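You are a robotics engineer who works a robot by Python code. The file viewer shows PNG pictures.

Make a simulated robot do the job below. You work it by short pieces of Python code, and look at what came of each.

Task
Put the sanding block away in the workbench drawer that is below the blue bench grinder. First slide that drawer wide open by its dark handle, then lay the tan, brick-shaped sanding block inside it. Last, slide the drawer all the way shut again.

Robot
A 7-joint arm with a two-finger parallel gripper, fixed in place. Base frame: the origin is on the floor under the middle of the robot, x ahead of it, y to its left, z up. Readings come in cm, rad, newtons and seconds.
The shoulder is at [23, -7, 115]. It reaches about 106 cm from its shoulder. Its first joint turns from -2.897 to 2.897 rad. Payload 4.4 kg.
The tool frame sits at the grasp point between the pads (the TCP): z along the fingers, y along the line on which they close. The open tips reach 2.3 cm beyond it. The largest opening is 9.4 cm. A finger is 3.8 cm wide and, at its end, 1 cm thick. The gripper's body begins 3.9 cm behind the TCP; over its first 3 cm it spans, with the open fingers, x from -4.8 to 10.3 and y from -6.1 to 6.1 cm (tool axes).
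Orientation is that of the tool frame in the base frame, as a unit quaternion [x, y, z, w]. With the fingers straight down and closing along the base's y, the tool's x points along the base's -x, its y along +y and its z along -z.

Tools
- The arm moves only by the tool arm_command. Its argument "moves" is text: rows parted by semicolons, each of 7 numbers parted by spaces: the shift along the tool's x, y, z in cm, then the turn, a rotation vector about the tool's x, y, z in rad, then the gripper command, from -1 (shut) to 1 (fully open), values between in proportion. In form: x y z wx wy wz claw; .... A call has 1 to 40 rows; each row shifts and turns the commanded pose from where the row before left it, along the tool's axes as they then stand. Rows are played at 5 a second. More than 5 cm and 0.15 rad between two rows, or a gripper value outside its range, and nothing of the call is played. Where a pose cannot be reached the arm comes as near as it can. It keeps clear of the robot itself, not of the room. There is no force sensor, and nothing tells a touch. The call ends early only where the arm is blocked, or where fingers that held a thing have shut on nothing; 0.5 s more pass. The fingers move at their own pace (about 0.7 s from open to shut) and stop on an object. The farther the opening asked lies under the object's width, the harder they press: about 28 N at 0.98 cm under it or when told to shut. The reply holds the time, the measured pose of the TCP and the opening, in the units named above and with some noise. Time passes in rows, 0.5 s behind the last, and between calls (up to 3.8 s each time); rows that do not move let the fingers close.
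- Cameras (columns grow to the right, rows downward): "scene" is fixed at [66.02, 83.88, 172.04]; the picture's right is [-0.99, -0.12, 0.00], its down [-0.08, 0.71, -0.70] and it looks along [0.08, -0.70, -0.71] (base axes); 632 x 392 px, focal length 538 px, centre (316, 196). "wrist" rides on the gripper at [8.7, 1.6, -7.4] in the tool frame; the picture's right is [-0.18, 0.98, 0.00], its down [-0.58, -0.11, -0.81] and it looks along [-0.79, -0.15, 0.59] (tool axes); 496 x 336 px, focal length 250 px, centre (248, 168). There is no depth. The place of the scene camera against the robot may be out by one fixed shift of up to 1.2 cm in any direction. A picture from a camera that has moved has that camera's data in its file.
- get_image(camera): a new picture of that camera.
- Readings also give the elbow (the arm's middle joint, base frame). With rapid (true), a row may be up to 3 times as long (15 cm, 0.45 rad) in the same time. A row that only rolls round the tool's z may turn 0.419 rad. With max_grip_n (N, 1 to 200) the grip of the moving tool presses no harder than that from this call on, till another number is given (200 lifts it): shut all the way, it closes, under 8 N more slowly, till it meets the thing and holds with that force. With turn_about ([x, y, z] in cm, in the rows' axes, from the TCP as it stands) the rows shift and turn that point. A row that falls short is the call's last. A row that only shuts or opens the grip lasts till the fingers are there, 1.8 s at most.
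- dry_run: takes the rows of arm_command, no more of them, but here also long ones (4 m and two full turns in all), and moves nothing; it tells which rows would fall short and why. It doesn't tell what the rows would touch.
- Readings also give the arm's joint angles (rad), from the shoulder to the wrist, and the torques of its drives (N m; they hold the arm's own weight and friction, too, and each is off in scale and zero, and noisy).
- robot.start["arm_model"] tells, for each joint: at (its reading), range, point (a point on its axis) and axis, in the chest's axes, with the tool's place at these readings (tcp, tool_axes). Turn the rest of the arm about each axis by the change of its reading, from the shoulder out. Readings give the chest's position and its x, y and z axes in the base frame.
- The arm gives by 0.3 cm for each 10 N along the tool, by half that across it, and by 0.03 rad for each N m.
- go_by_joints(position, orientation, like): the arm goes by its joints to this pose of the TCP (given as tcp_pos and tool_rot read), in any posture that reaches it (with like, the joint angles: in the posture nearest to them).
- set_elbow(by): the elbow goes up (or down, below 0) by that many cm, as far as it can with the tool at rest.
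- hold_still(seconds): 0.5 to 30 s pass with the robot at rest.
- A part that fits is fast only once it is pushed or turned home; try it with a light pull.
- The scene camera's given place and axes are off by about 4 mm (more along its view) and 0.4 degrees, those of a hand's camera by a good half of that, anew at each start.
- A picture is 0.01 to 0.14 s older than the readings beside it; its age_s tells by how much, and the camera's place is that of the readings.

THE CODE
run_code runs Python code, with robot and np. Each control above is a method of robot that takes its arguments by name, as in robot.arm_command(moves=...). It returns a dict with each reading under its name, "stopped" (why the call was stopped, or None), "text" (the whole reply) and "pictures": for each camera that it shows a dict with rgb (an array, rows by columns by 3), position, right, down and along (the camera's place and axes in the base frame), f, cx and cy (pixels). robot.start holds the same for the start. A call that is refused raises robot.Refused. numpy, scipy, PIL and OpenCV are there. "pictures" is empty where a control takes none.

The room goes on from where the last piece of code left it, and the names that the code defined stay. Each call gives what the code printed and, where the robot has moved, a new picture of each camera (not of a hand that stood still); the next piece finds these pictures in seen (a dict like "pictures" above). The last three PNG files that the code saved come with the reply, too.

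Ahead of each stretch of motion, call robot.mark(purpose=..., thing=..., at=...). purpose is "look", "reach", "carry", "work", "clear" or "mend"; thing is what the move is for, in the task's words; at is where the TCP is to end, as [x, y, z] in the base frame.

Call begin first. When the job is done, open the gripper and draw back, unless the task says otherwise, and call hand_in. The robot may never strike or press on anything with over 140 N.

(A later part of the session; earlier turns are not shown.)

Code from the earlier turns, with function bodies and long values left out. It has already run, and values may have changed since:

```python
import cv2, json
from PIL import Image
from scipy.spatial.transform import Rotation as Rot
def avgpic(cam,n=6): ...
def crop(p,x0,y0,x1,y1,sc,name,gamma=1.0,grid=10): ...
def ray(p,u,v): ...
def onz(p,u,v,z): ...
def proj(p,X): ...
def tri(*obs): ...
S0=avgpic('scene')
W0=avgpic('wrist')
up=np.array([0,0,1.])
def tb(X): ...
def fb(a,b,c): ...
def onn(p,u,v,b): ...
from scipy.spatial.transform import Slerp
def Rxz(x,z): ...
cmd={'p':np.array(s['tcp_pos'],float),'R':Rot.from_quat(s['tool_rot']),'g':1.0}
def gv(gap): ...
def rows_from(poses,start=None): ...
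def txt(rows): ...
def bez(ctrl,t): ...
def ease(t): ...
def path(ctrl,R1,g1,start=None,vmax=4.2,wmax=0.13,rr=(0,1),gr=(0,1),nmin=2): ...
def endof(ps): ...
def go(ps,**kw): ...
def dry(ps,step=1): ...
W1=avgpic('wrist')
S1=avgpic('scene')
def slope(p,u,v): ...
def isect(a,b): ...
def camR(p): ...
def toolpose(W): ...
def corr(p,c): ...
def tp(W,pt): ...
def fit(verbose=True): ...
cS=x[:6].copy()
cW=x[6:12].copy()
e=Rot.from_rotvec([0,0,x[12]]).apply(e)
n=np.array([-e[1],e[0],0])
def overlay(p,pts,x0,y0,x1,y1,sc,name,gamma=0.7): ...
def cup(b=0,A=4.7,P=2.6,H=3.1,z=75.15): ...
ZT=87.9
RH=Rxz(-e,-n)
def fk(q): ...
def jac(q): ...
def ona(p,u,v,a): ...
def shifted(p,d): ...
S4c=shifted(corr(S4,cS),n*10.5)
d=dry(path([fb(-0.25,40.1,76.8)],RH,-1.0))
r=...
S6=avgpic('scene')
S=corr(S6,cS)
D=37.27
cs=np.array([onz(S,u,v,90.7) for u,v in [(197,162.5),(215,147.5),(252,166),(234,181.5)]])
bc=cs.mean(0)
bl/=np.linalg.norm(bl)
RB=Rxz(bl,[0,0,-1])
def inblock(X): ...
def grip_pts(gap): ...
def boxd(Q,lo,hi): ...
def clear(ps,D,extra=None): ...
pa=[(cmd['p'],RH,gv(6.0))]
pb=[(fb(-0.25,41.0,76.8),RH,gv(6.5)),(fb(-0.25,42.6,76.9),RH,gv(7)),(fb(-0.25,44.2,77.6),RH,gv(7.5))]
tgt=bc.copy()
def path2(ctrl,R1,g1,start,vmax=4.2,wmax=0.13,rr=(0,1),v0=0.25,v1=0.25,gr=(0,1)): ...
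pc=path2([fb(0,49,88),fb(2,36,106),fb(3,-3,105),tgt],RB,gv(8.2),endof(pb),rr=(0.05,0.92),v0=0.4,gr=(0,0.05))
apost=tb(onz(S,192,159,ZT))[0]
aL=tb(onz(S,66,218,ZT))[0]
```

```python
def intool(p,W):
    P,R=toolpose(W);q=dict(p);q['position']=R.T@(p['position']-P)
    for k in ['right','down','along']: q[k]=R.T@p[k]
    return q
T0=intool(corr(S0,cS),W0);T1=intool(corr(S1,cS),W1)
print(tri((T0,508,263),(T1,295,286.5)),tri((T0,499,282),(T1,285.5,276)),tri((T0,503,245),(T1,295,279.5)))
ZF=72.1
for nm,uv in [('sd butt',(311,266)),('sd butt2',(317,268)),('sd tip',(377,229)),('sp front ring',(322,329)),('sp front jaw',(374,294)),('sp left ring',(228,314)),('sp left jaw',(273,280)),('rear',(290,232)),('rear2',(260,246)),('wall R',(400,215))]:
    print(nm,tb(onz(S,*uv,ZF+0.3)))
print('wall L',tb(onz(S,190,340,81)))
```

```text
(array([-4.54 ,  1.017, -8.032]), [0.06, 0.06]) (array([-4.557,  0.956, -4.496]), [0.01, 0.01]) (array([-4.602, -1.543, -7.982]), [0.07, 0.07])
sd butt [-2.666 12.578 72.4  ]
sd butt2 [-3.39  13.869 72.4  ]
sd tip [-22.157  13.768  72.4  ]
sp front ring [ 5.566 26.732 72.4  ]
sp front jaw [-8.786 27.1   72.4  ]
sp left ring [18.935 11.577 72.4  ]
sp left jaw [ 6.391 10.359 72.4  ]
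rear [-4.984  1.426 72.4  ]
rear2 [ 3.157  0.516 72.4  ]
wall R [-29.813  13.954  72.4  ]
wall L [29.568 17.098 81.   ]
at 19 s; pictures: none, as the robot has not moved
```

```python
tilt=np.radians(10)
def lean(xdir): return Rxz(xdir,-np.cos(tilt)*up-np.sin(tilt)*xdir)
RG=lean(bl)
gp=bc+0.8*bl;gp[2]=91.0
tgt=gp-RG.apply([0,0,6.5])
pc=path2([fb(0,49.5,88),fb(2,37,106),fb(3,-2,105),tgt],RG,gv(7.6),endof(pb),rr=(0.05,0.92),v0=0.4,gr=(0,0.05))
d=dry(pa+pb+pc)
assert 'every row' in d['text']
robot.mark(purpose='clear',thing='dark handle of the drawer',at=[float(v) for v in cmd['p']])
r=go(pa)
robot.mark(purpose='reach',thing='sanding block',at=[float(v) for v in tgt])
r=go(pb+pc)
W7=avgpic('wrist');S7=avgpic('scene')
blk=[bc+RB.apply([sx*5.43,sy*3.05,zz]) for sx in np.linspace(-1,1,9) for sy in (-1,1) for zz in (0,2.8)]
overlay(corr(W7,cW),blk,0,0,496,240,3,'a.png',0.9)
```

```text
every row is in reach
t: 20.2
tcp_pos: [56.47, 30.99, 76.89]
tool_rot: [-0.269, 0.654, -0.653, 0.272]
finger_gap: 6.03
joint angles: [-1.578, 1.52, -0.483, 1.632, -0.745, 1.227, 1.23]
joint torques: [1.25, -37.8, -4.43, -1.2, -0.18, 1.01, 0.06]
elbow: [24.42, 39.9, 113.71]
joints allow a turn about the tool's z of: [1.396, -4.538]
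chest position: [23.06, 0.04, 114.87]
chest axes: [[1.0, 0.0, -0.001], [0.0, 1.0, -0.0009], [0.001, 0.0009, 1.0]]
bench [-0.395 40.16  76.89 ] cmd [-0.25 40.1  76.8 ] rot err [0.    0.002 0.004]
t: 25.6
tcp_pos: [93.16, -1.03, 97.68]
tool_rot: [0.238, 0.967, -0.021, 0.084]
finger_gap: 7.55
joint angles: [-0.19, 0.833, -0.122, 1.585, -0.017, 0.583, 0.613]
joint torques: [1.07, -39.79, 0.98, -10.26, 0.18, -0.21, 0.09]
elbow: [59.68, -0.23, 143.55]
joints allow a turn about the tool's z of: [3.142, -4.363]
chest position: [23.18, 0.02, 114.88]
chest axes: [[1.0, -0.0001, -0.0016], [0.0001, 1.0, 0.0001], [0.0016, -0.0001, 1.0]]
bench [ 2.855 -8.428 97.68 ] cmd [ 2.989 -8.854 97.401] rot err [-0.     0.001 -0.004]
at 26 s; pictures: scene, wrist, a.png
```

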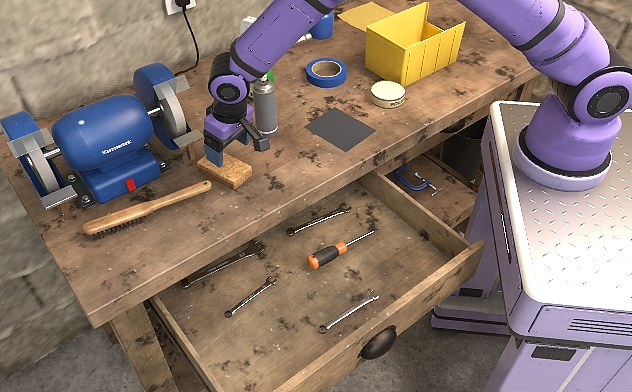

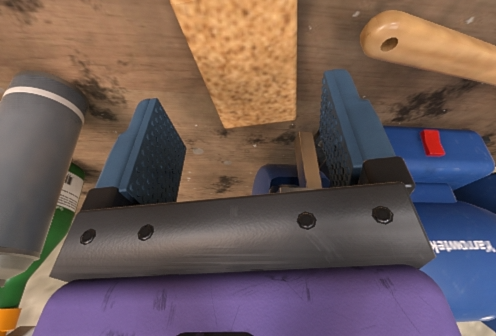

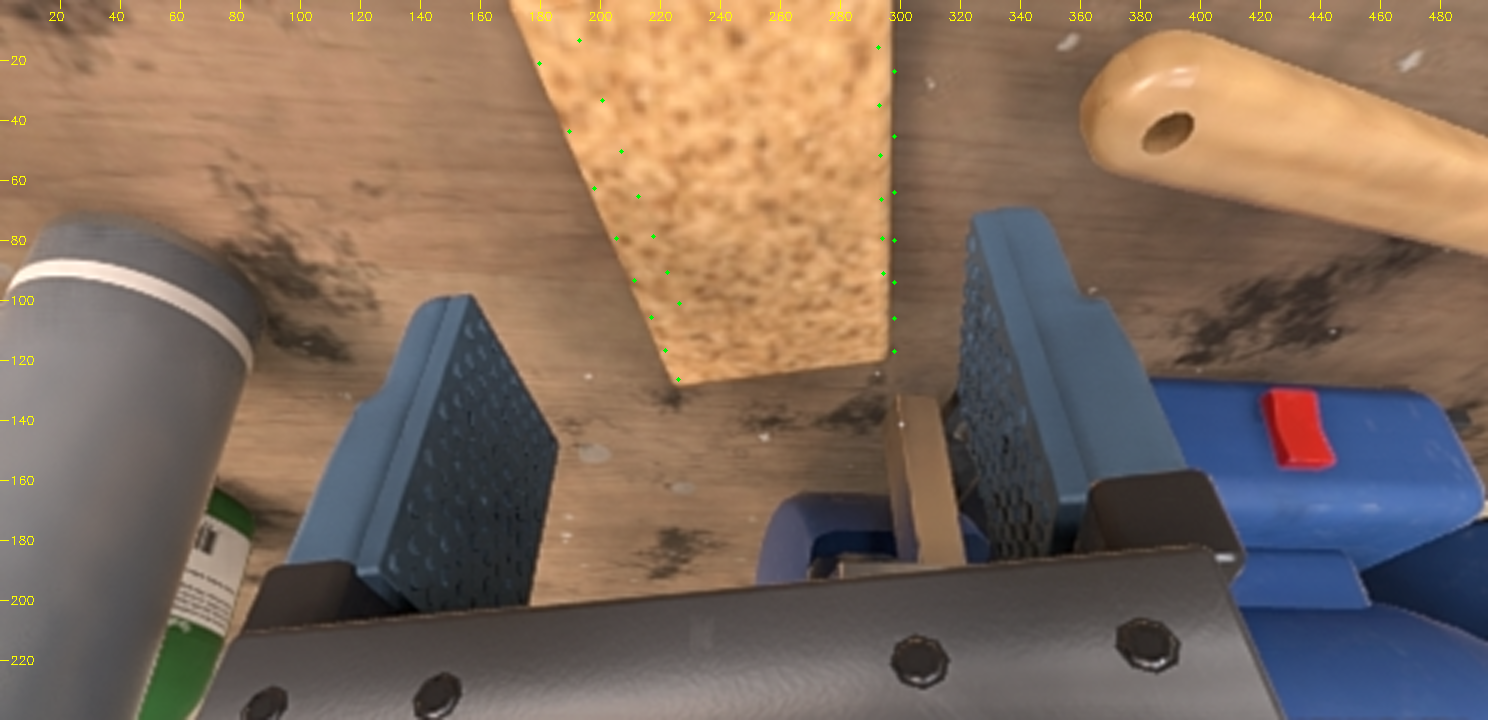

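```python
W=corr(W7,cW)
print('tool now',tb(toolpose(W7)[0]),tb(cmd['p']))
Xh,rs=tri((S,205.3,183.2),(W,389.3,44.3));print('brush hole',inblock(Xh),Xh[2],rs)
print('tip',inblock(onz(W,360,40,Xh[2]-0.6)))
for a_,b_ in [((197,162.5),(296,119.5)),((215,147.5),(225,128.5))]:
    X_,rs=tri((S,*a_),(W,*b_));print(inblock(X_),X_[2],rs)
for uv in [(170,0),(225,128.5),(296,119.5),(297,0)]: print(inblock(onz(W,*uv,90.7)))
X_,rs=tri((S,207.5,133),(W,198,151));print('bench spot',X_[2],rs)
X_,rs=tri((S,221.8,193.4),(W,356,13.7));print('bench spot',X_[2],rs)
X_,rs=tri((S,207.2,193.4),(W,356,13.7));print('bench spot',X_[2],rs)
print('post',inblock(onz(W,305,132,ZT)))
```

```text
tool now [ 2.774 -8.85  97.716] [ 2.989 -8.854 97.401]
brush hole [ 1.526  7.687 -1.177] 91.87740195612464 [0.08, 0.08]
tip [ 1.499  6.337 -0.577]
[-5.565  2.914  0.046] 90.65362560983827 [0.14, 0.14]
[-5.612 -3.173  0.032] 90.66796853758008 [0.07, 0.07]
[ 5.159 -3.076  0.   ]
[-5.676 -3.217  0.   ]
[-5.722  2.875  0.   ]
[3.96 3.   0.  ]
bench spot 87.68884875972762 [0.11, 0.11]
bench spot 89.64294322546543 [1.18, 1.18]
bench spot 87.74617046522019 [0.08, 0.08]
post [-12.006   4.117   2.8  ]
at 26 s; pictures: none, as the robot has not moved
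```

```python
gp=bc+RB.apply([0.3,-0.05,0]);gp[2]=90.9
p=path([gp],RG,gv(7.2),vmax=2.0,gr=(0,0.05))
robot.mark(purpose='reach',thing='sanding block',at=[float(v) for v in gp])
r=go(p+[(gp,RG,gv(7.2)),(gp,RG,-1.0)])
rgrasp=r
W8=avgpic('wrist');S8=avgpic('scene')
crop(S8,150,90,310,220,7,'a.png',0.8,20)
```

```text
t: 27.9
tcp_pos: [94.7, -1.91, 91.07]
tool_rot: [0.241, 0.966, -0.023, 0.088]
finger_gap: 6.13
joint angles: [-0.175, 0.953, -0.12, 1.531, -0.01, 0.51, 0.611]
joint torques: [2.61, -41.94, 0.59, -10.79, 0.13, -0.91, 0.11]
elbow: [62.95, -0.37, 138.73]
joints allow a turn about the tool's z of: [3.142, -4.363]
chest position: [23.18, 0.03, 114.89]
chest axes: [[1.0, 0.0, -0.0015], [0.0, 1.0, 0.0], [0.0015, 0.0, 1.0]]
bench [  3.32 -10.14  91.07] cmd [  3.419 -10.425  90.9  ] rot err [ 0.002 -0.008  0.002]
at 28 s; pictures: scene, wrist, a.png
```

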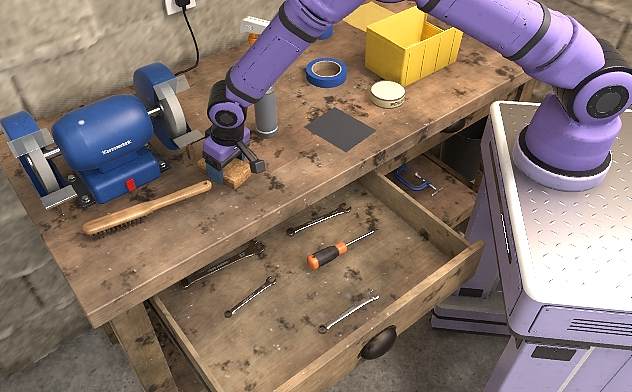

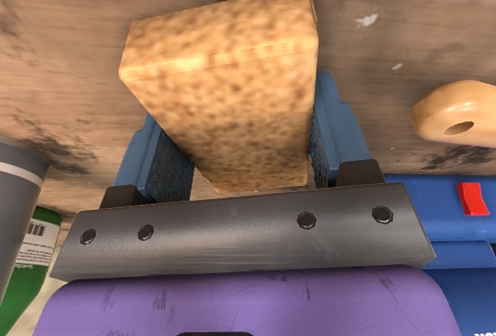

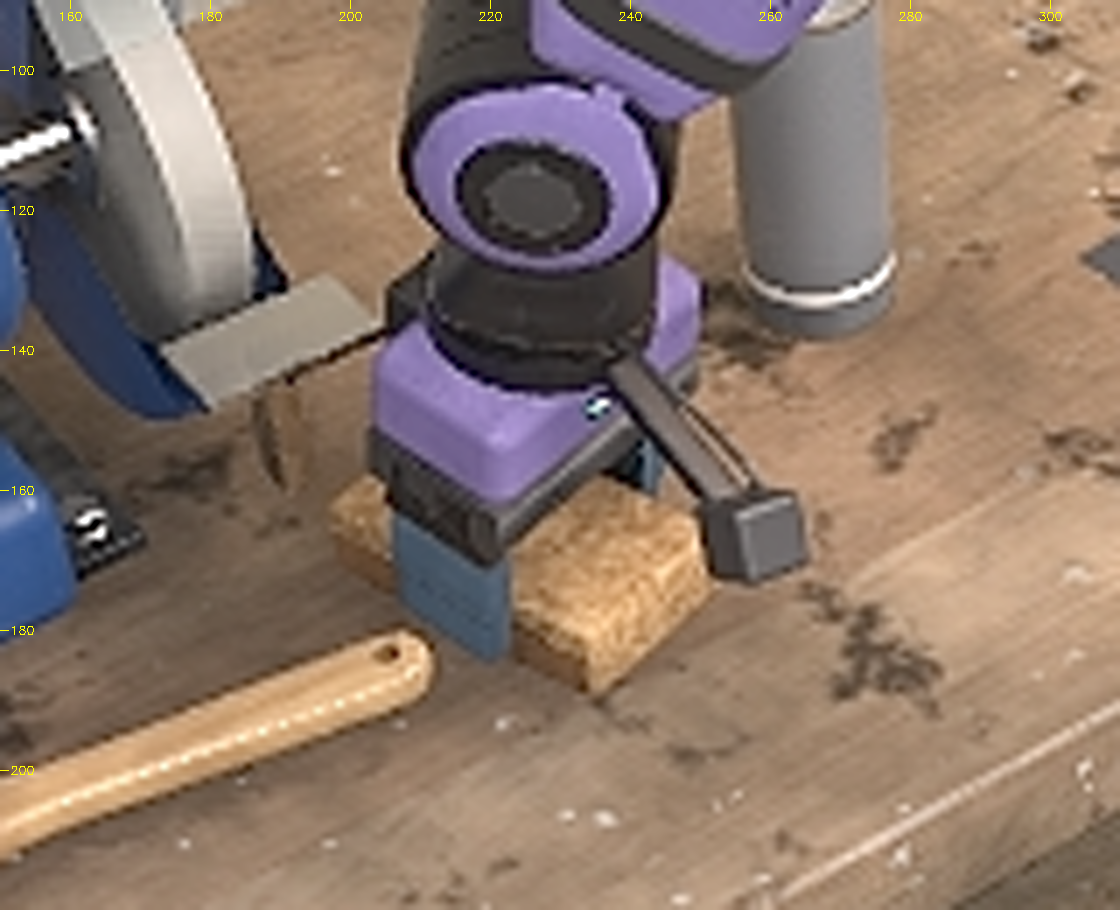

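```python
blk_t=RG.inv().apply(np.array(blk)-np.array(rgrasp['tcp_pos']))
RP=lean(-e)
tgt=fb(14,20.8,78.6)
g_=tb(gp)
p=path2([fb(g_[0]-0.5,g_[1]+1,103),fb(3,4,98),fb(14.5,26,106),tgt],RP,-1.0,dict(cmd),rr=(0.18,0.8),vmax=3.6,v0=0.15,v1=0.15)
clear(p,D,blk_t);print([inblock(q[0]).round(1) for q in p[:7]])
d=dry(p)
```

```text
[  3.4 -10.3  91.7] handle 38.6 front 35.2 top 0.6
[  3.3 -10.   93.1] handle 38.9 front 35.3 top 2.1
[ 3.3 -9.2 95. ] handle 39.0 front 35.2 top 4.0
[ 3.4 -7.3 97. ] handle 38.4 front 34.4 top 5.9
[ 3.8 -4.4 98.4] handle 36.7 front 32.6 top 7.4
[ 4.4 -1.3 99.2] handle 34.6 front 30.3 top 8.1
[ 5.2  1.8 99.6] handle 32.6 front 28.1 top 8.5
[ 6.1  4.9 99.7] handle 30.7 front 26.1 top 8.6
[ 7.1  8.  99.4] handle 28.8 front 24.1 top 8.4
[ 8.3 11.  98.9] handle 27.0 front 22.2 top 7.9
[ 9.4 13.9 98. ] handle 24.6 front 20.2 top 7.5
[10.6 16.5 96.6] handle 22.1 front 17.6 top 8.2
[11.8 18.7 94.6] handle 19.5 front 14.9 top 9.5
[12.7 20.3 91.9] handle 17.1 front 12.7 top 11.2
[13.4 21.2 88.9] handle 15.3 front 11.2 top 10.1
[13.8 21.5 85.7] handle 13.3 front 9.0 top 9.9
[14.  21.4 82.9] handle 11.7 front 8.0 top 9.8
[14.  21.2 80.8] handle 10.9 front 8.0 top 9.6
[14.  20.9 79.4] handle 10.6 front 8.2 top 9.3
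[14.  20.8 78.6] handle 10.6 front 8.4 top 9.2
[array([ 0.4, -0.1, -1. ]), array([ 0.7, -0. , -2.4]), array([ 1.5,  0.2, -4.3]), array([ 3.3,  0.9, -6.3]), array([ 5.9,  2.1, -7.7]), array([ 8.7,  3.6, -8.5]), array([11.5,  5.2, -8.9])]
every row is in reach
at 28 s; pictures: scene, wrist
```

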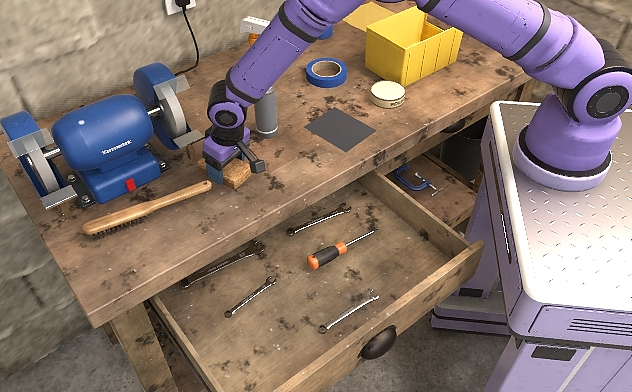

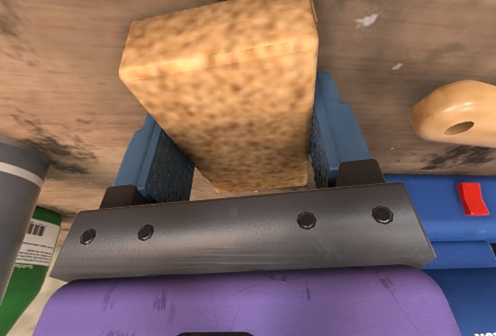

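```python
robot.mark(purpose='carry',thing='sanding block',at=[float(v) for v in tgt])
r=go(p)
W9=avgpic('wrist');S9=avgpic('scene')
crop(W9,0,0,496,260,3,'a.png',0.7,20)
crop(S6,190,260,340,392,9,'b.png',0.8,10)
```

```text
t: 32.8
tcp_pos: [80.22, 27.49, 78.86]
tool_rot: [-0.381, 0.921, 0.033, 0.079]
finger_gap: 6.13
joint angles: [-0.421, 1.101, 0.157, 1.637, -0.354, 0.258, 0.03]
joint torques: [0.89, -42.16, 4.35, -7.97, 0.25, -0.41, 0.11]
elbow: [62.33, 11.44, 132.3]
joints allow a turn about the tool's z of: [4.189, -3.665]
chest position: [23.18, 0.07, 114.88]
chest axes: [[1.0, 0.0, -0.0015], [0.0, 1.0, -0.0003], [0.0015, 0.0003, 1.0]]
bench [13.904 20.876 78.86 ] cmd [14.  20.8 78.6] rot err [-0.     0.003  0.002]
at 33 s; pictures: scene, wrist, a.png, b.png
```

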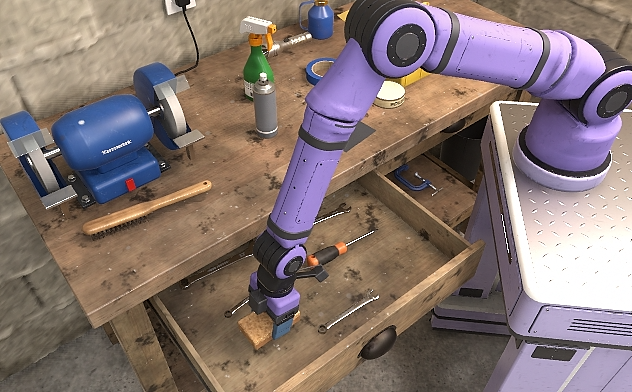

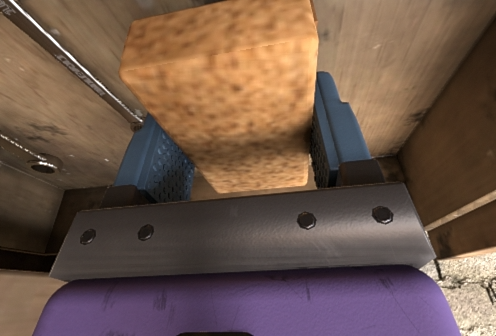

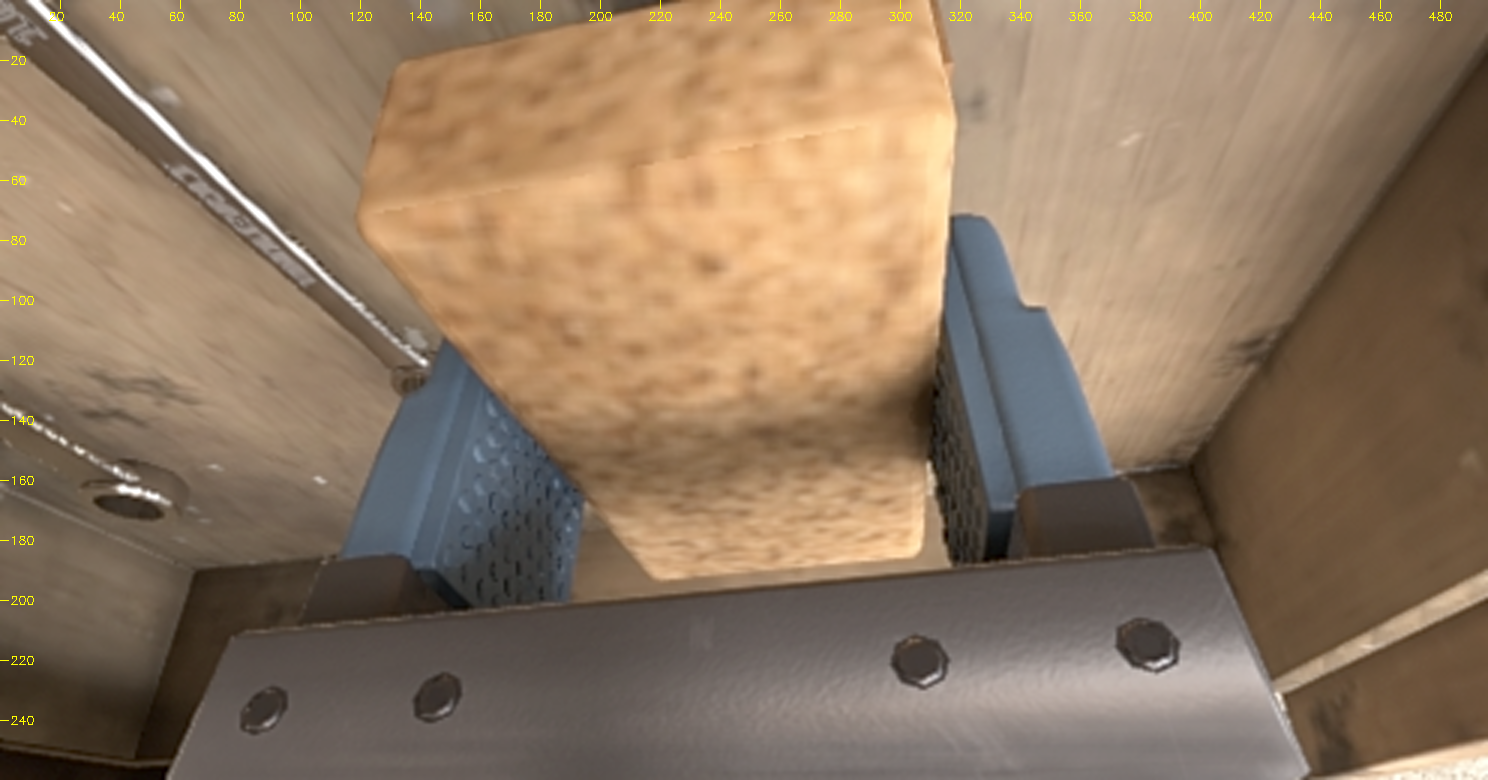

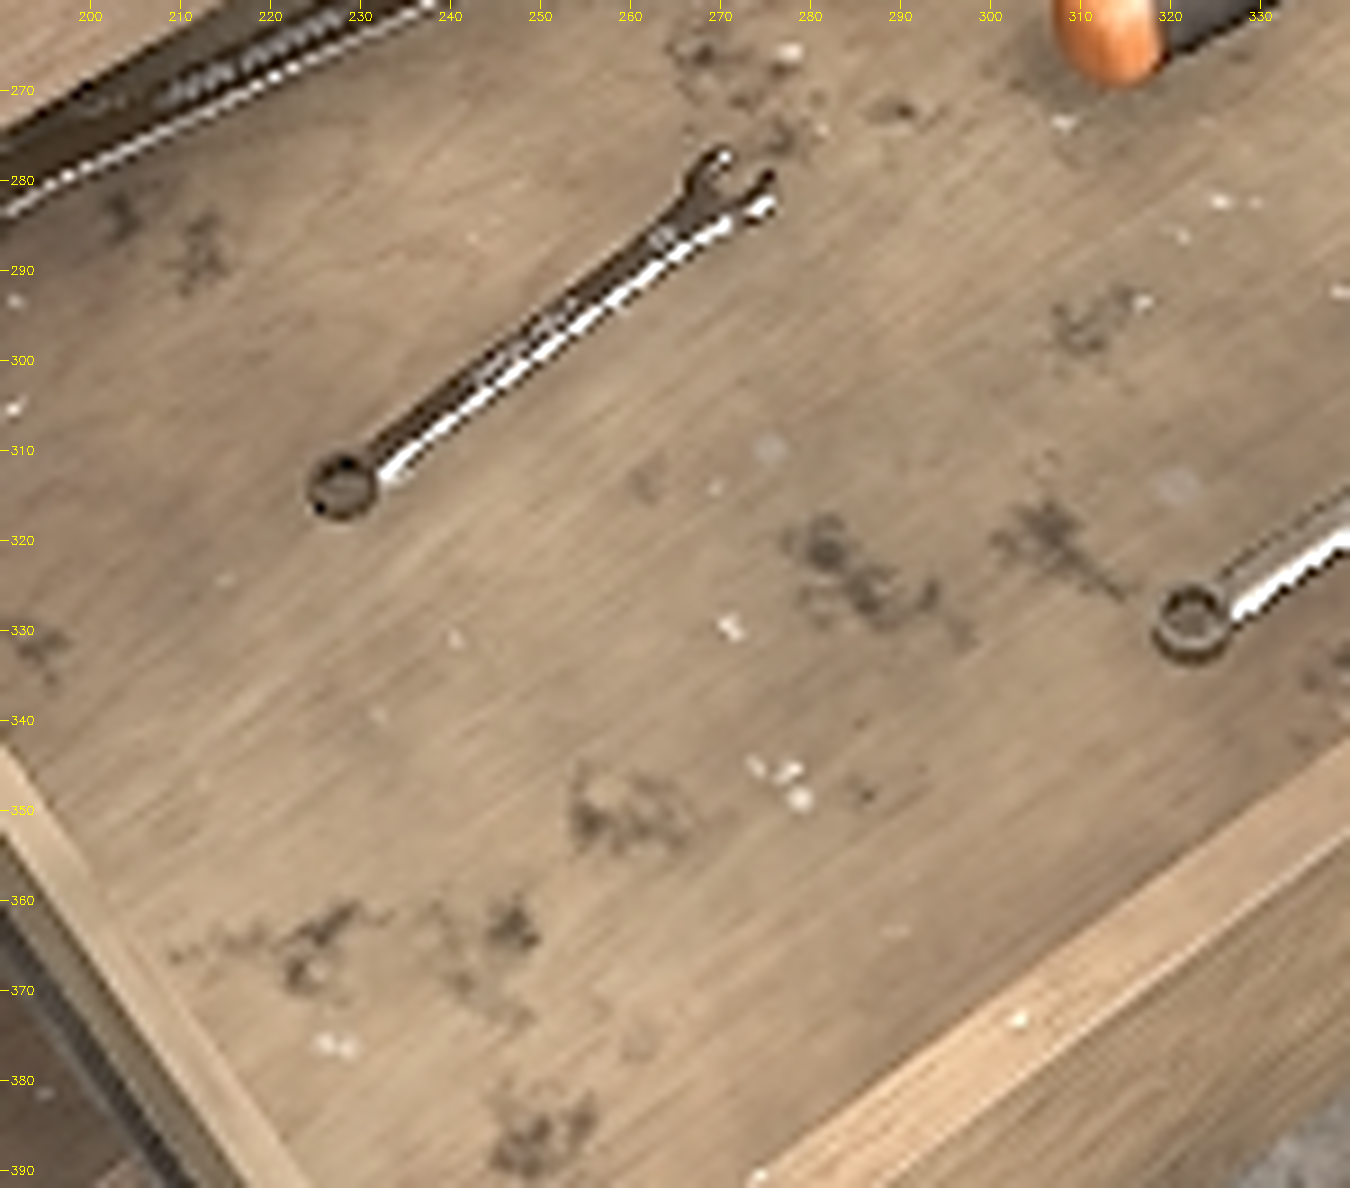

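```python
W=corr(W9,cW)
for a_,b_ in [((191.5,305.3),(106.7,160)),((191.5,293.5),(71.7,155.8)),((242.5,286.3),(22,69)),((275.5,309.8),(55,32.3)),((289.3,363.5),(376.7,46.5)),((286,348.3),(324.5,35))]:
    X_,rs=tri((S,*a_),(W,*b_));print(tb(X_),rs)
print('tool',tb(toolpose(W9)[0]),'at grasp',tb(toolpose(W8)[0]))
print('back corner',tb(onz(W,64,190,72.1)),'front corner',tb(onz(W,398,155,72.1)))
```

```text
[23.853  4.648 72.065] [0.01, 0.01]
[22.345  1.968 72.047] [0.02, 0.02]
[12.588  7.406 72.116] [0.03, 0.03]
[ 9.993 15.684 74.075] [2.06, 2.06]
[15.392 28.489 72.054] [0.05, 0.05]
[13.968 25.425 72.105] [0.07, 0.07]
tool [13.979 20.698 78.852] at grasp [  3.277 -10.435  91.183]
back corner [29.559 -5.746 72.1  ] front corner [29.835 34.27  72.1  ]
at 33 s; pictures: none, as the robot has not moved
```

```python
tgt=fb(14,20.8,75.15)
p=path([tgt],RP,-1.0,vmax=1.2)
robot.mark(purpose='carry',thing='sanding block',at=[float(v) for v in tgt])
r=go(p)
if not r['stopped'] and r['tcp_pos'][2]<75.65:
    robot.mark(purpose='clear',thing='sanding block',at=[float(v) for v in tgt])
    r=go([(tgt,RP,gv(8.2))])
```

```text
t: 34.0
tcp_pos: [80.1, 27.36, 75.3]
tool_rot: [-0.381, 0.921, 0.033, 0.079]
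finger_gap: 6.13
joint angles: [-0.431, 1.166, 0.141, 1.602, -0.356, 0.225, 0.031]
joint torques: [1.24, -42.74, 4.94, -7.37, 0.26, -0.31, 0.01]
elbow: [63.35, 12.29, 129.43]
joints allow a turn about the tool's z of: [4.189, -3.665]
chest position: [23.18, 0.07, 114.88]
chest axes: [[1.0, 0.0, -0.0015], [0.0, 1.0, -0.0004], [0.0015, 0.0004, 1.0]]
bench [13.727 20.869 75.3  ] cmd [14.   20.8  75.15] rot err [-0.     0.003  0.002]
t: 34.6
tcp_pos: [80.07, 27.38, 75.28]
tool_rot: [-0.381, 0.921, 0.033, 0.078]
finger_gap: 8.22
joint angles: [-0.431, 1.168, 0.141, 1.602, -0.356, 0.227, 0.031]
joint torques: [1.02, -42.19, 4.63, -7.08, 0.25, -0.42, 0.18]
elbow: [63.35, 12.29, 129.43]
joints allow a turn about the tool's z of: [4.189, -3.665]
chest position: [23.18, 0.07, 114.89]
chest axes: [[1.0, 0.0, -0.0015], [0.0, 1.0, -0.0003], [0.0015, 0.0003, 1.0]]
bench [13.72  20.905 75.28 ] cmd [14.   20.8  75.15] rot err [-0.001  0.005  0.002]
at 35 s; pictures: scene, wrist
```

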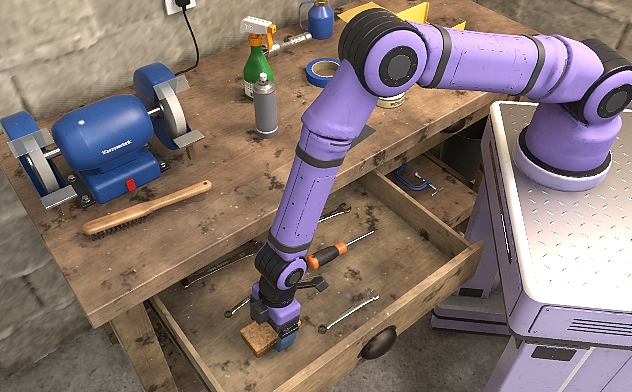

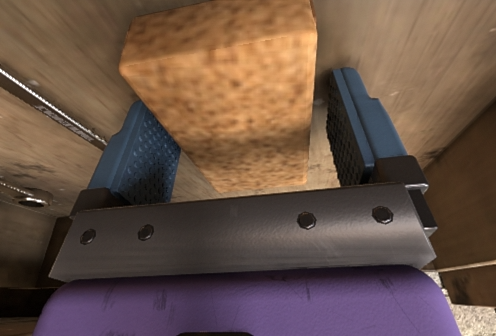

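```python
S10=avgpic('scene');W10=avgpic('wrist')
def shift(A,B,box):
    x0,y0,x1,y1=box;f=lambda p:cv2.cvtColor(p['rgb'],cv2.COLOR_RGB2GRAY)[y0:y1,x0:x1].astype(np.float32)
    return cv2.phaseCorrelate(f(A),f(B),cv2.createHanningWindow((x1-x0,y1-y0),cv2.CV_32F))
print('drawer shift px',shift(S6,S10,(330,240,394,304)))
tgt=fb(-0.25,40.0,76.8)
pe=[(fb(-0.25,42.8,76.9),RH,gv(6)),(fb(-0.25,41.4,76.8),RH,gv(6)),(fb(-0.25,40.5,76.8),RH,gv(6)),(tgt,RH,gv(6))]
p=path2([fb(13,20.8,97),fb(5,27,97),fb(-0.25,52,97),fb(-0.25,44.4,77.6)],RH,gv(6),dict(cmd),rr=(0.12,0.92),v0=0.25,v1=0.45,gr=(0.3,0.5),wmax=0.14)
clear(p+pe,D);d=dry(p+pe)
```

```text
drawer shift px ((0.07080688310350425, 0.10204713917864794), 0.9982266696169972)
[13.9 20.8 76.6] handle 10.4 front 8.4 top 9.2
[13.7 20.9 78.9] handle 10.5 front 8.3 top 9.3
[13.3 21.1 82.1] handle 11.4 front 8.0 top 9.6
[12.5 21.8 85.7] handle 12.2 front 8.0 top 10.8
[11.4 23.1 89.1] handle 13.1 front 8.0 top 12.0
[ 9.9 25.2 91.8] handle 12.9 front 8.0 top 14.7
[ 8.2 28.  93.5] handle 12.6 front 7.7 top 18.4
[ 6.5 31.2 94.3] handle 12.0 front 7.2 top 22.2
[ 4.9 34.6 94.3] handle 11.2 front 6.7 top 25.9
[ 3.5 38.  93.6] handle 10.3 front 5.9 top 29.3
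[ 2.2 41.1 92. ] handle 8.8 front 5.6 top 32.5
[ 1.1 43.8 89.6] handle 7.0 front 5.9 top 35.1
[ 0.3 45.4 86.4] handle 4.9 front 6.3 top 36.9
[-0.1 45.7 82.7] handle 3.3 front 6.2 top 37.7
[-0.2 45.1 79.6] handle 2.6 front 5.5 top 37.3
[-0.2 44.4 77.6] handle 2.1 front 4.8 top 36.6
[-0.2 42.8 76.9] handle 1.3 front 3.2 top 35.1
[-0.2 41.4 76.8] handle 1.2 front 1.8 top 33.7
[-0.3 40.5 76.8] handle 1.2 front 0.9 top 32.8
[-0.2 40.  76.8] handle 1.2 front 0.4 top 32.3
every row is in reach
at 35 s; pictures: scene, wrist
```

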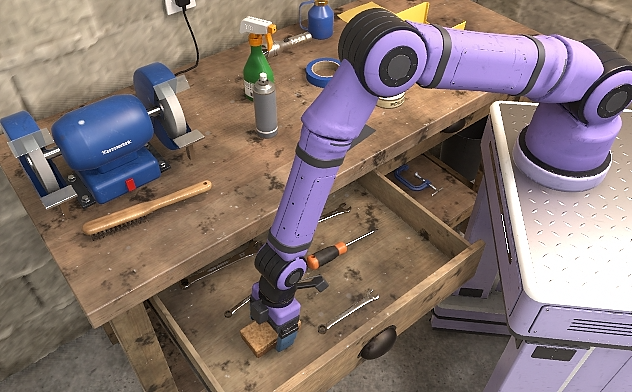

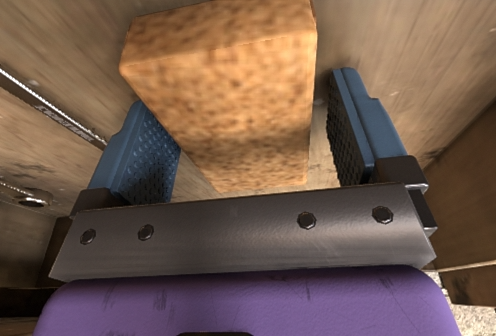

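```python
tgt=fb(-0.25,40.05,76.8)
pe=[(fb(-0.25,43.2,76.9),RH,gv(6)),(fb(-0.25,41.7,76.8),RH,gv(6)),(fb(-0.25,40.6,76.8),RH,gv(6)),(tgt,RH,gv(6))]
p=path2([fb(13,20.8,97),fb(5,27,97),fb(-0.25,53,96),fb(-0.25,44.8,77.6)],RH,gv(6),dict(cmd),rr=(0.12,0.9),v0=0.25,v1=0.45,gr=(0.3,0.45),wmax=0.125)
d=dry(p+pe);assert 'every row' in d['text']
robot.mark(purpose='reach',thing='dark handle of the drawer',at=[float(v) for v in tgt])
r=go(p+pe)
W11=avgpic('wrist');S11=avgpic('scene')
print('drawer shift px',shift(S6,S11,(330,240,394,304)))
crop(S11,100,130,560,392,3,'a.png',0.8,20)
```

```text
every row is in reach
t: 39.5
tcp_pos: [56.55, 31.22, 76.93]
tool_rot: [-0.269, 0.654, -0.654, 0.269]
finger_gap: 6.02
joint angles: [-1.714, 1.609, -0.658, 1.627, -0.527, 1.124, 1.065]
joint torques: [0.25, -37.39, -6.21, 0.19, -0.42, 0.87, 0.11]
elbow: [18.93, 39.5, 109.77]
joints allow a turn about the tool's z of: [0.524, -4.538]
chest position: [23.11, 0.04, 115.01]
chest axes: [[1.0, 0.0001, -0.0009], [-0.0001, 1.0, -0.0009], [0.0009, 0.0009, 1.0]]
bench [-0.175 40.266 76.93 ] cmd [-0.25 40.05 76.8 ] rot err [0.    0.006 0.   ]
drawer shift px ((0.013252769401653097, 0.12501680665984338), 1.0035145659931004)
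at 40 s; pictures: scene, wrist, a.png
```

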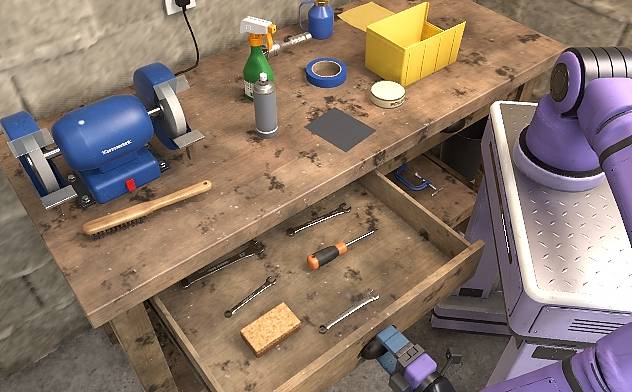

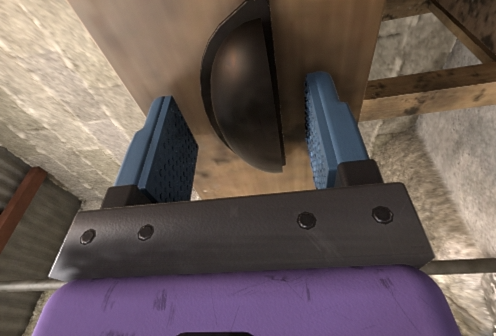

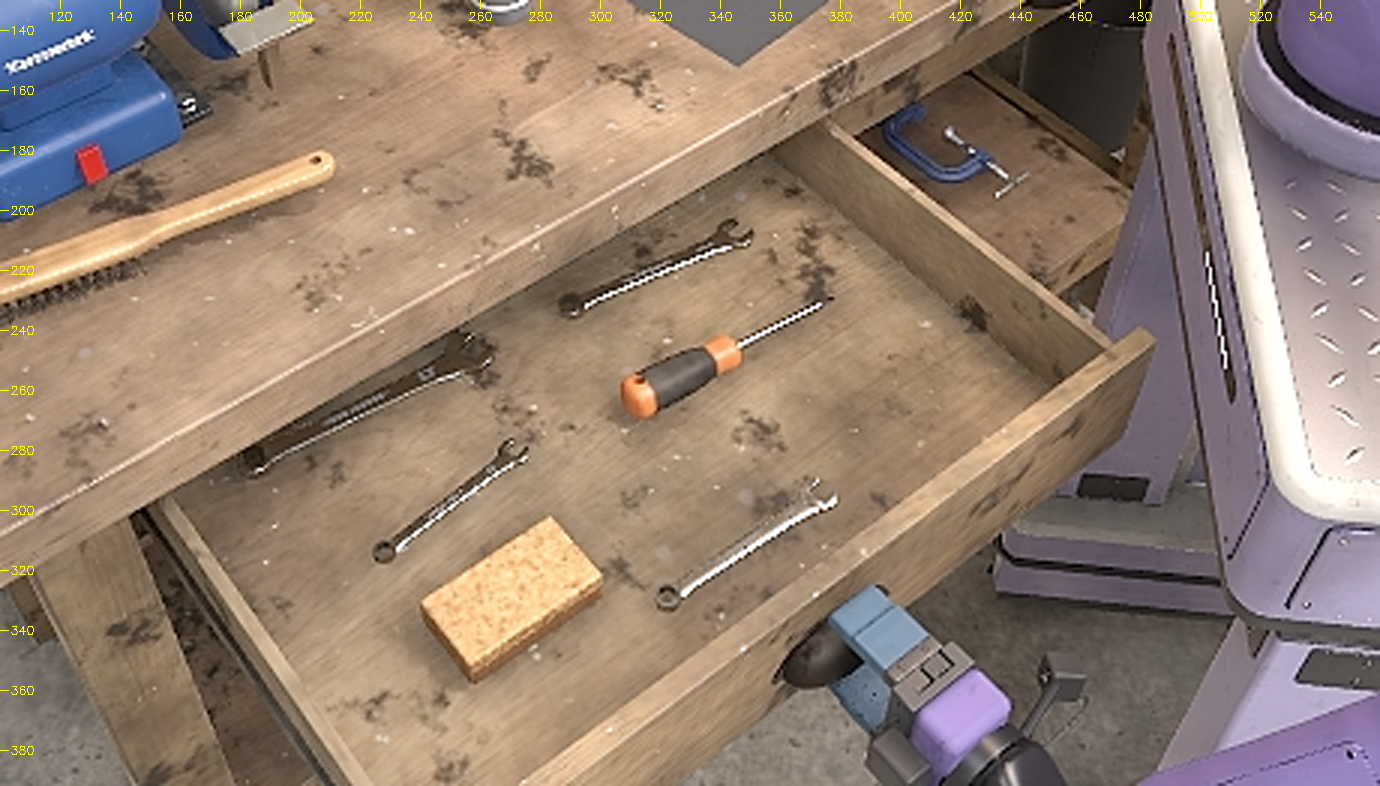

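```python
pg=[(cmd['p'],RH,-1.0)]
tgt=fb(-0.1,2.45,76.8)
p=path2([tgt],RH,-1.0,endof(pg),vmax=2.4,v0=0.1,v1=0.03)
d=dry(pg+p);assert 'every row' in d['text'];print(len(p))
r=go(pg)
assert 3.0<r['finger_gap']<3.6
robot.mark(purpose='work',thing='drawer below the bench grinder, by its dark handle',at=[float(v) for v in tgt])
r=go(p)
print('F',(r['joint torques'][0]-0.65)/(jac(r['joint angles'])[:3,0]@n))
W12=avgpic('wrist');S12=avgpic('scene')
def side(A,B,box,sc,name):
    crop(A,*box,sc,'/tmp/l.png',0.7,10);crop(B,*box,sc,'/tmp/r.png',0.7,10)
    Image.fromarray(np.hstack([np.array(Image.open('/tmp/l.png')),np.array(Image.open('/tmp/r.png'))])).save(name)
side(S0,S12,(130,270,200,330),10,'a.png');side(S0,S12,(325,155,395,215),10,'b.png')
```

```text
every row is in reach
21
t: 40.3
tcp_pos: [56.54, 31.17, 76.94]
tool_rot: [-0.271, 0.653, -0.653, 0.27]
finger_gap: 3.35
joint angles: [-1.716, 1.609, -0.658, 1.628, -0.527, 1.122, 1.065]
joint torques: [0.16, -37.14, -6.05, -0.68, -0.38, 0.99, 0.08]
elbow: [18.93, 39.5, 109.77]
joints allow a turn about the tool's z of: [0.524, -4.538]
chest position: [23.11, 0.03, 115.01]
chest axes: [[1.0, -0.0001, -0.0009], [0.0001, 1.0, -0.0008], [0.0009, 0.0008, 1.0]]
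bench [-0.218 40.238 76.94 ] cmd [-0.25 40.05 76.8 ] rot err [-0.001  0.001 -0.001]
t: 45.0
tcp_pos: [82.74, 4.73, 77.05]
tool_rot: [0.27, -0.653, 0.654, -0.269]
finger_gap: 3.35
joint angles: [-1.271, 1.864, -0.977, 1.672, -0.806, 0.559, 1.265]
joint torques: [4.07, -34.79, -14.05, 0.8, -1.05, 0.51, 0.0]
elbow: [39.33, 33.98, 99.54]
joints allow a turn about the tool's z of: [0.0, -4.538]
chest position: [23.09, 0.01, 115.01]
chest axes: [[1.0, 0.0, -0.0009], [0.0, 1.0, -0.0006], [0.0009, 0.0006, 1.0]]
bench [-0.428  3.016 77.05 ] cmd [-0.1   2.45 76.8 ] rot err [ 0.001  0.004 -0.002]
F -6.76928684120958
at 45 s; pictures: scene, wrist, l.png, r.png, b.png
```

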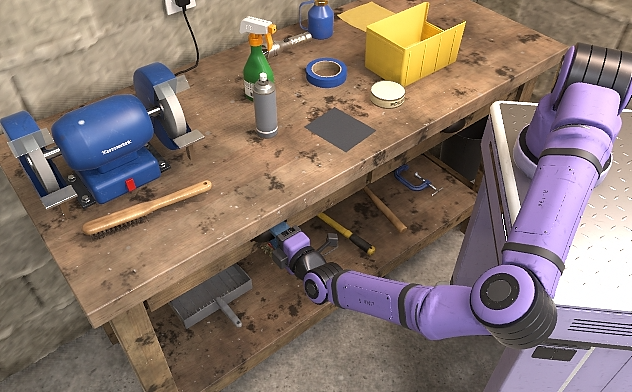

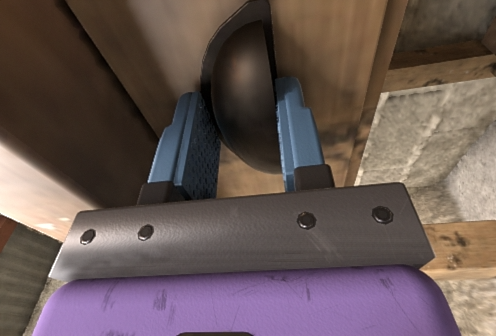

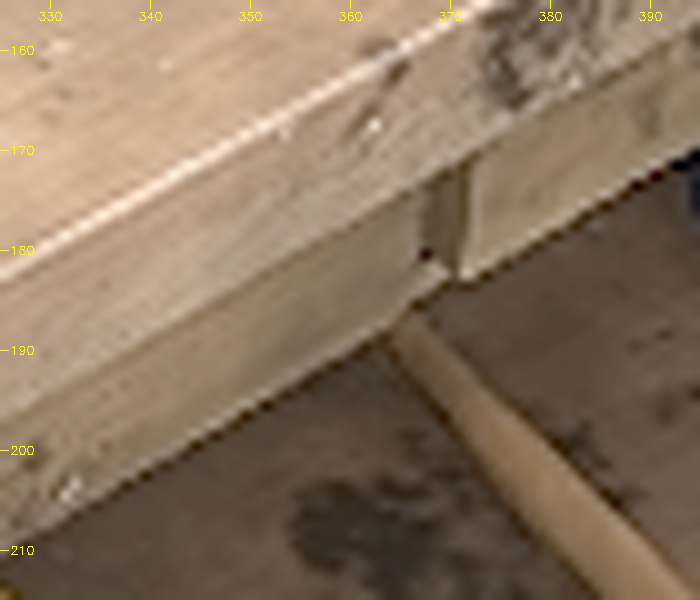

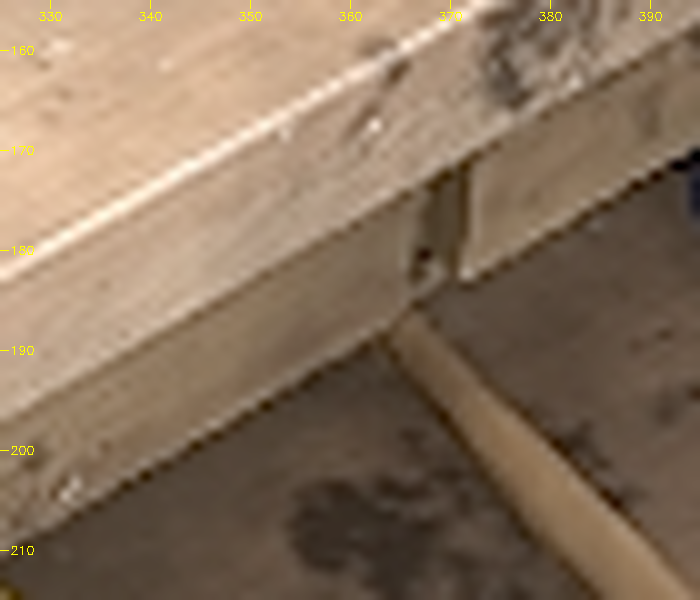

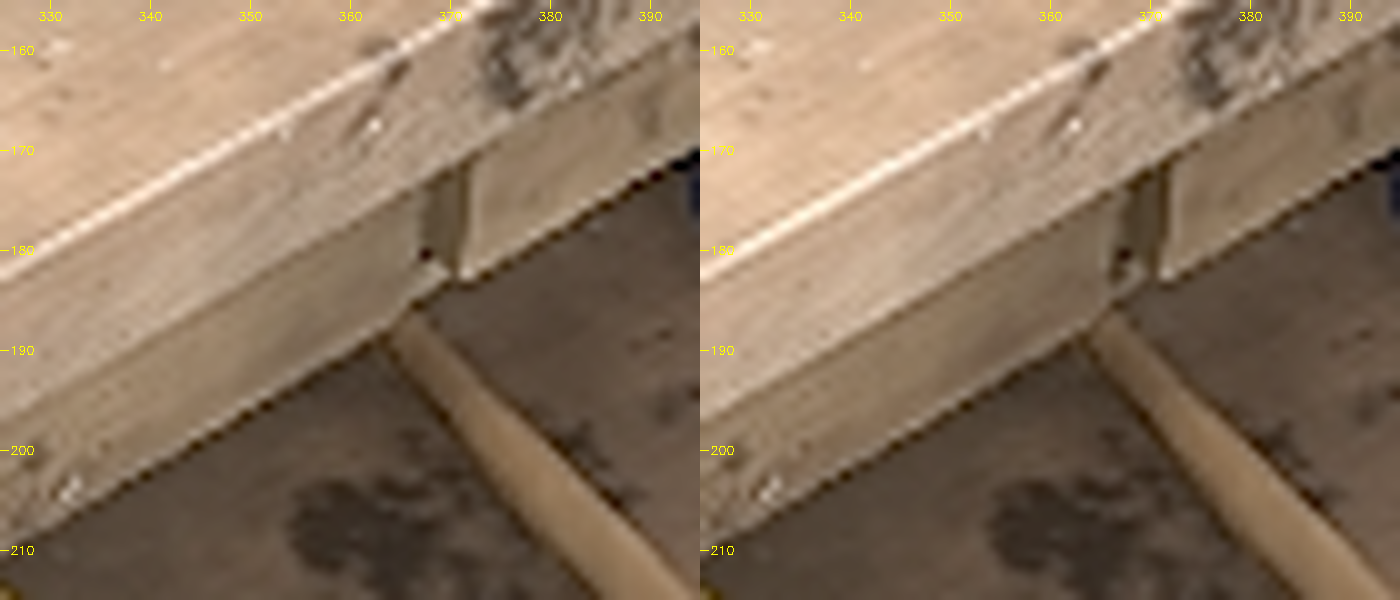

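```python
tgt=fb(-0.2,2.05,76.85)
p=[(tgt,RH,-1.0)]
d=dry(p)
if 'every row' in d['text']:
    robot.mark(purpose='work',thing='drawer below the bench grinder, by its dark handle',at=[float(v) for v in tgt])
    r=go(p)
    print('F',(r['joint torques'][0]-0.65)/(jac(r['joint angles'])[:3,0]@n))
S13=avgpic('scene')
side(S0,S13,(130,270,200,330),10,'a.png')
```

```text
every row is in reach
t: 45.5
tcp_pos: [82.75, 4.73, 77.05]
tool_rot: [-0.27, 0.654, -0.654, 0.269]
finger_gap: 3.35
joint angles: [-1.271, 1.864, -0.977, 1.672, -0.806, 0.557, 1.265]
joint torques: [10.1, -32.17, -15.32, 4.87, -0.84, 0.89, 0.01]
elbow: [39.33, 33.98, 99.54]
joints allow a turn about the tool's z of: [0.0, -4.538]
chest position: [23.09, 0.05, 115.01]
chest axes: [[1.0, 0.0002, -0.0008], [-0.0002, 1.0, -0.0009], [0.0008, 0.0009, 1.0]]
bench [-0.421  3.009 77.05 ] cmd [-0.2   2.05 76.85] rot err [-0.001  0.005 -0.001]
F -18.70063991508075
at 46 s; pictures: scene, wrist, l.png, r.png, a.png
```

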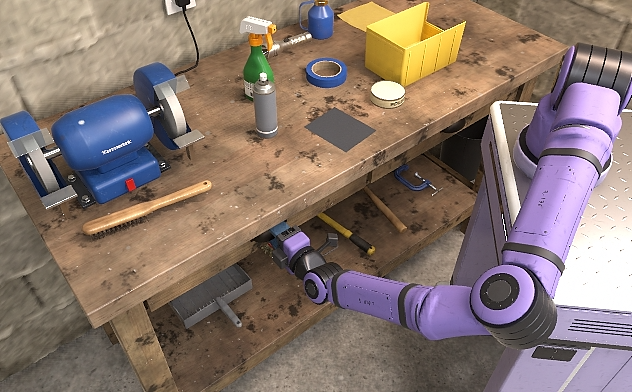

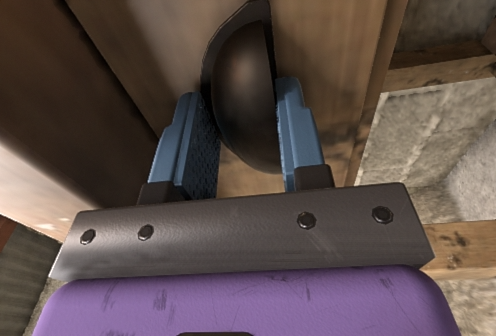

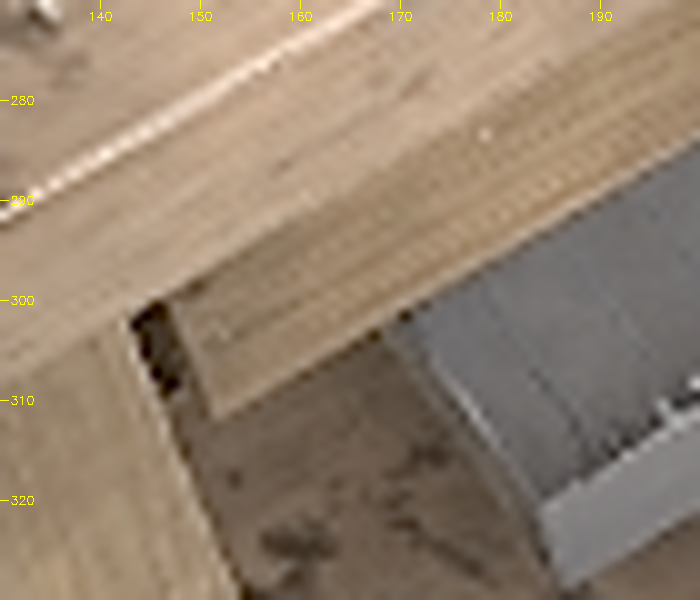

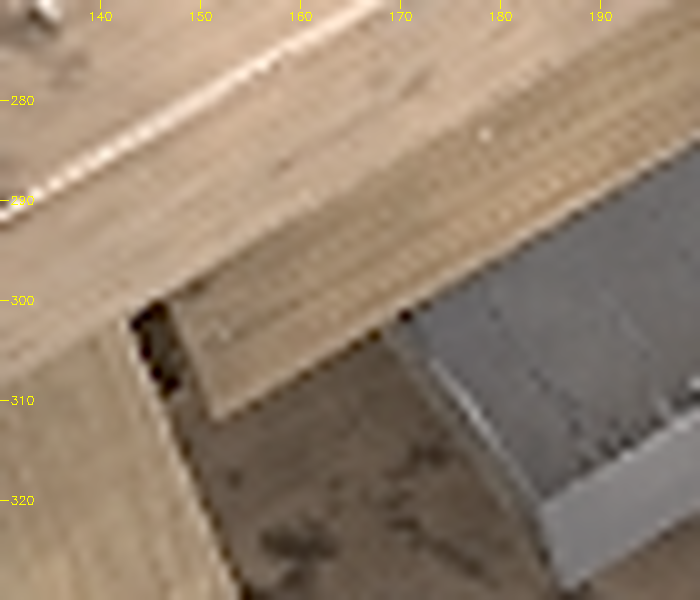

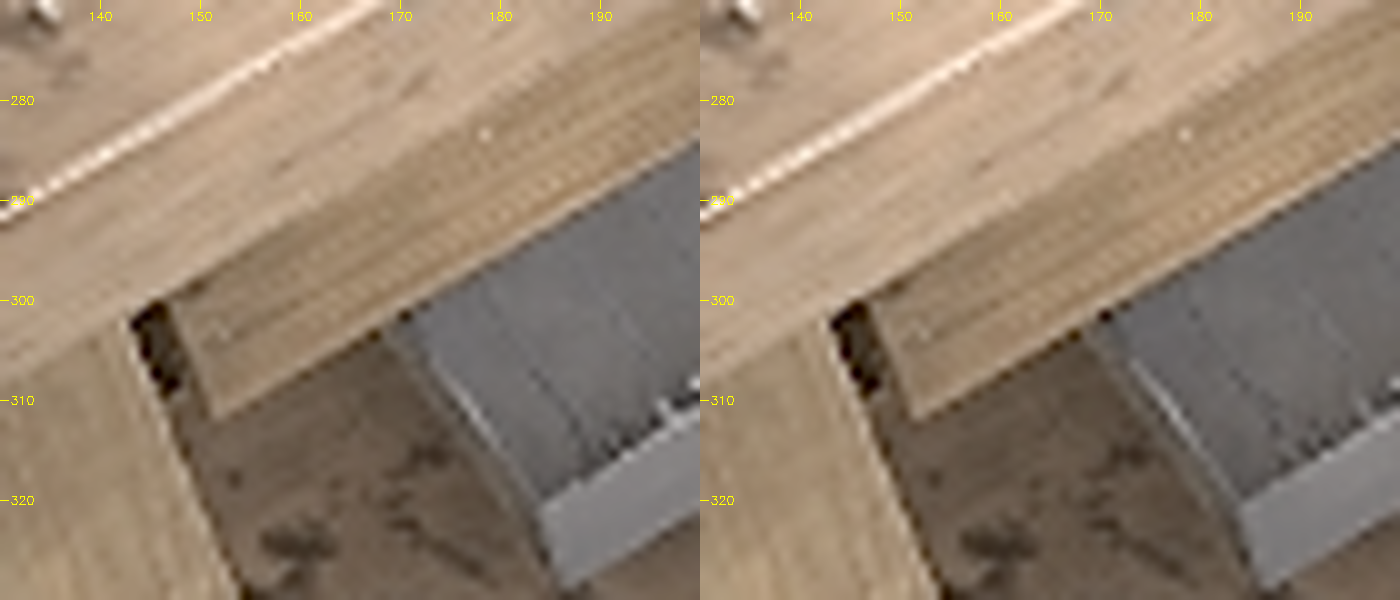

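```python
pr=[(fb(-0.3,2.6,76.85),RH,gv(5.6)),(fb(-0.3,2.6,76.85),RH,gv(5.6)),(fb(-0.3,2.6,76.85),RH,gv(5.6)),(fb(-0.3,2.7,76.85),RH,gv(5.6))]
tgt=fb(0,22,86)
p=path2([fb(-0.3,12,76.85),fb(-0.2,17,78),tgt],RH,1.0,endof(pr),vmax=3.5,gr=(0.35,0.7),v0=0.15)
d=dry(pr+p);assert 'every row' in d['text']
robot.mark(purpose='clear',thing='dark handle of the drawer',at=[float(v) for v in tgt])
r=go(pr+p)
S14=avgpic('scene')
df=np.abs(S14['rgb'].astype(int)-S0['rgb'].astype(int)).max(2)
side(S0,S14,(235,200,305,260),10,'a.png')
Image.fromarray(np.clip(df*3,0,255).astype(np.uint8)).resize((1264,784)).save('b.png')
crop(S14,0,0,632,392,2,'c.png',1,0)
```

```text
every row is in reach
t: 48.5
tcp_pos: [69.34, 18.37, 86.13]
tool_rot: [-0.271, 0.653, -0.653, 0.271]
finger_gap: 9.38
joint angles: [-1.573, 1.555, -0.857, 1.899, -0.759, 0.756, 1.145]
joint torques: [1.38, -33.92, -7.87, 1.23, -0.03, 1.11, -0.03]
elbow: [26.27, 39.65, 112.85]
joints allow a turn about the tool's z of: [2.094, -4.538]
chest position: [23.12, 0.03, 115.01]
chest axes: [[1.0, 0.0001, -0.0011], [-0.0001, 1.0, -0.0008], [0.0011, 0.0008, 1.0]]
bench [-0.237 22.136 86.13 ] cmd [ 0. 22. 86.] rot err [ 0. -0.  0.]
at 48 s; pictures: scene, wrist, a.png, b.png, c.png
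```

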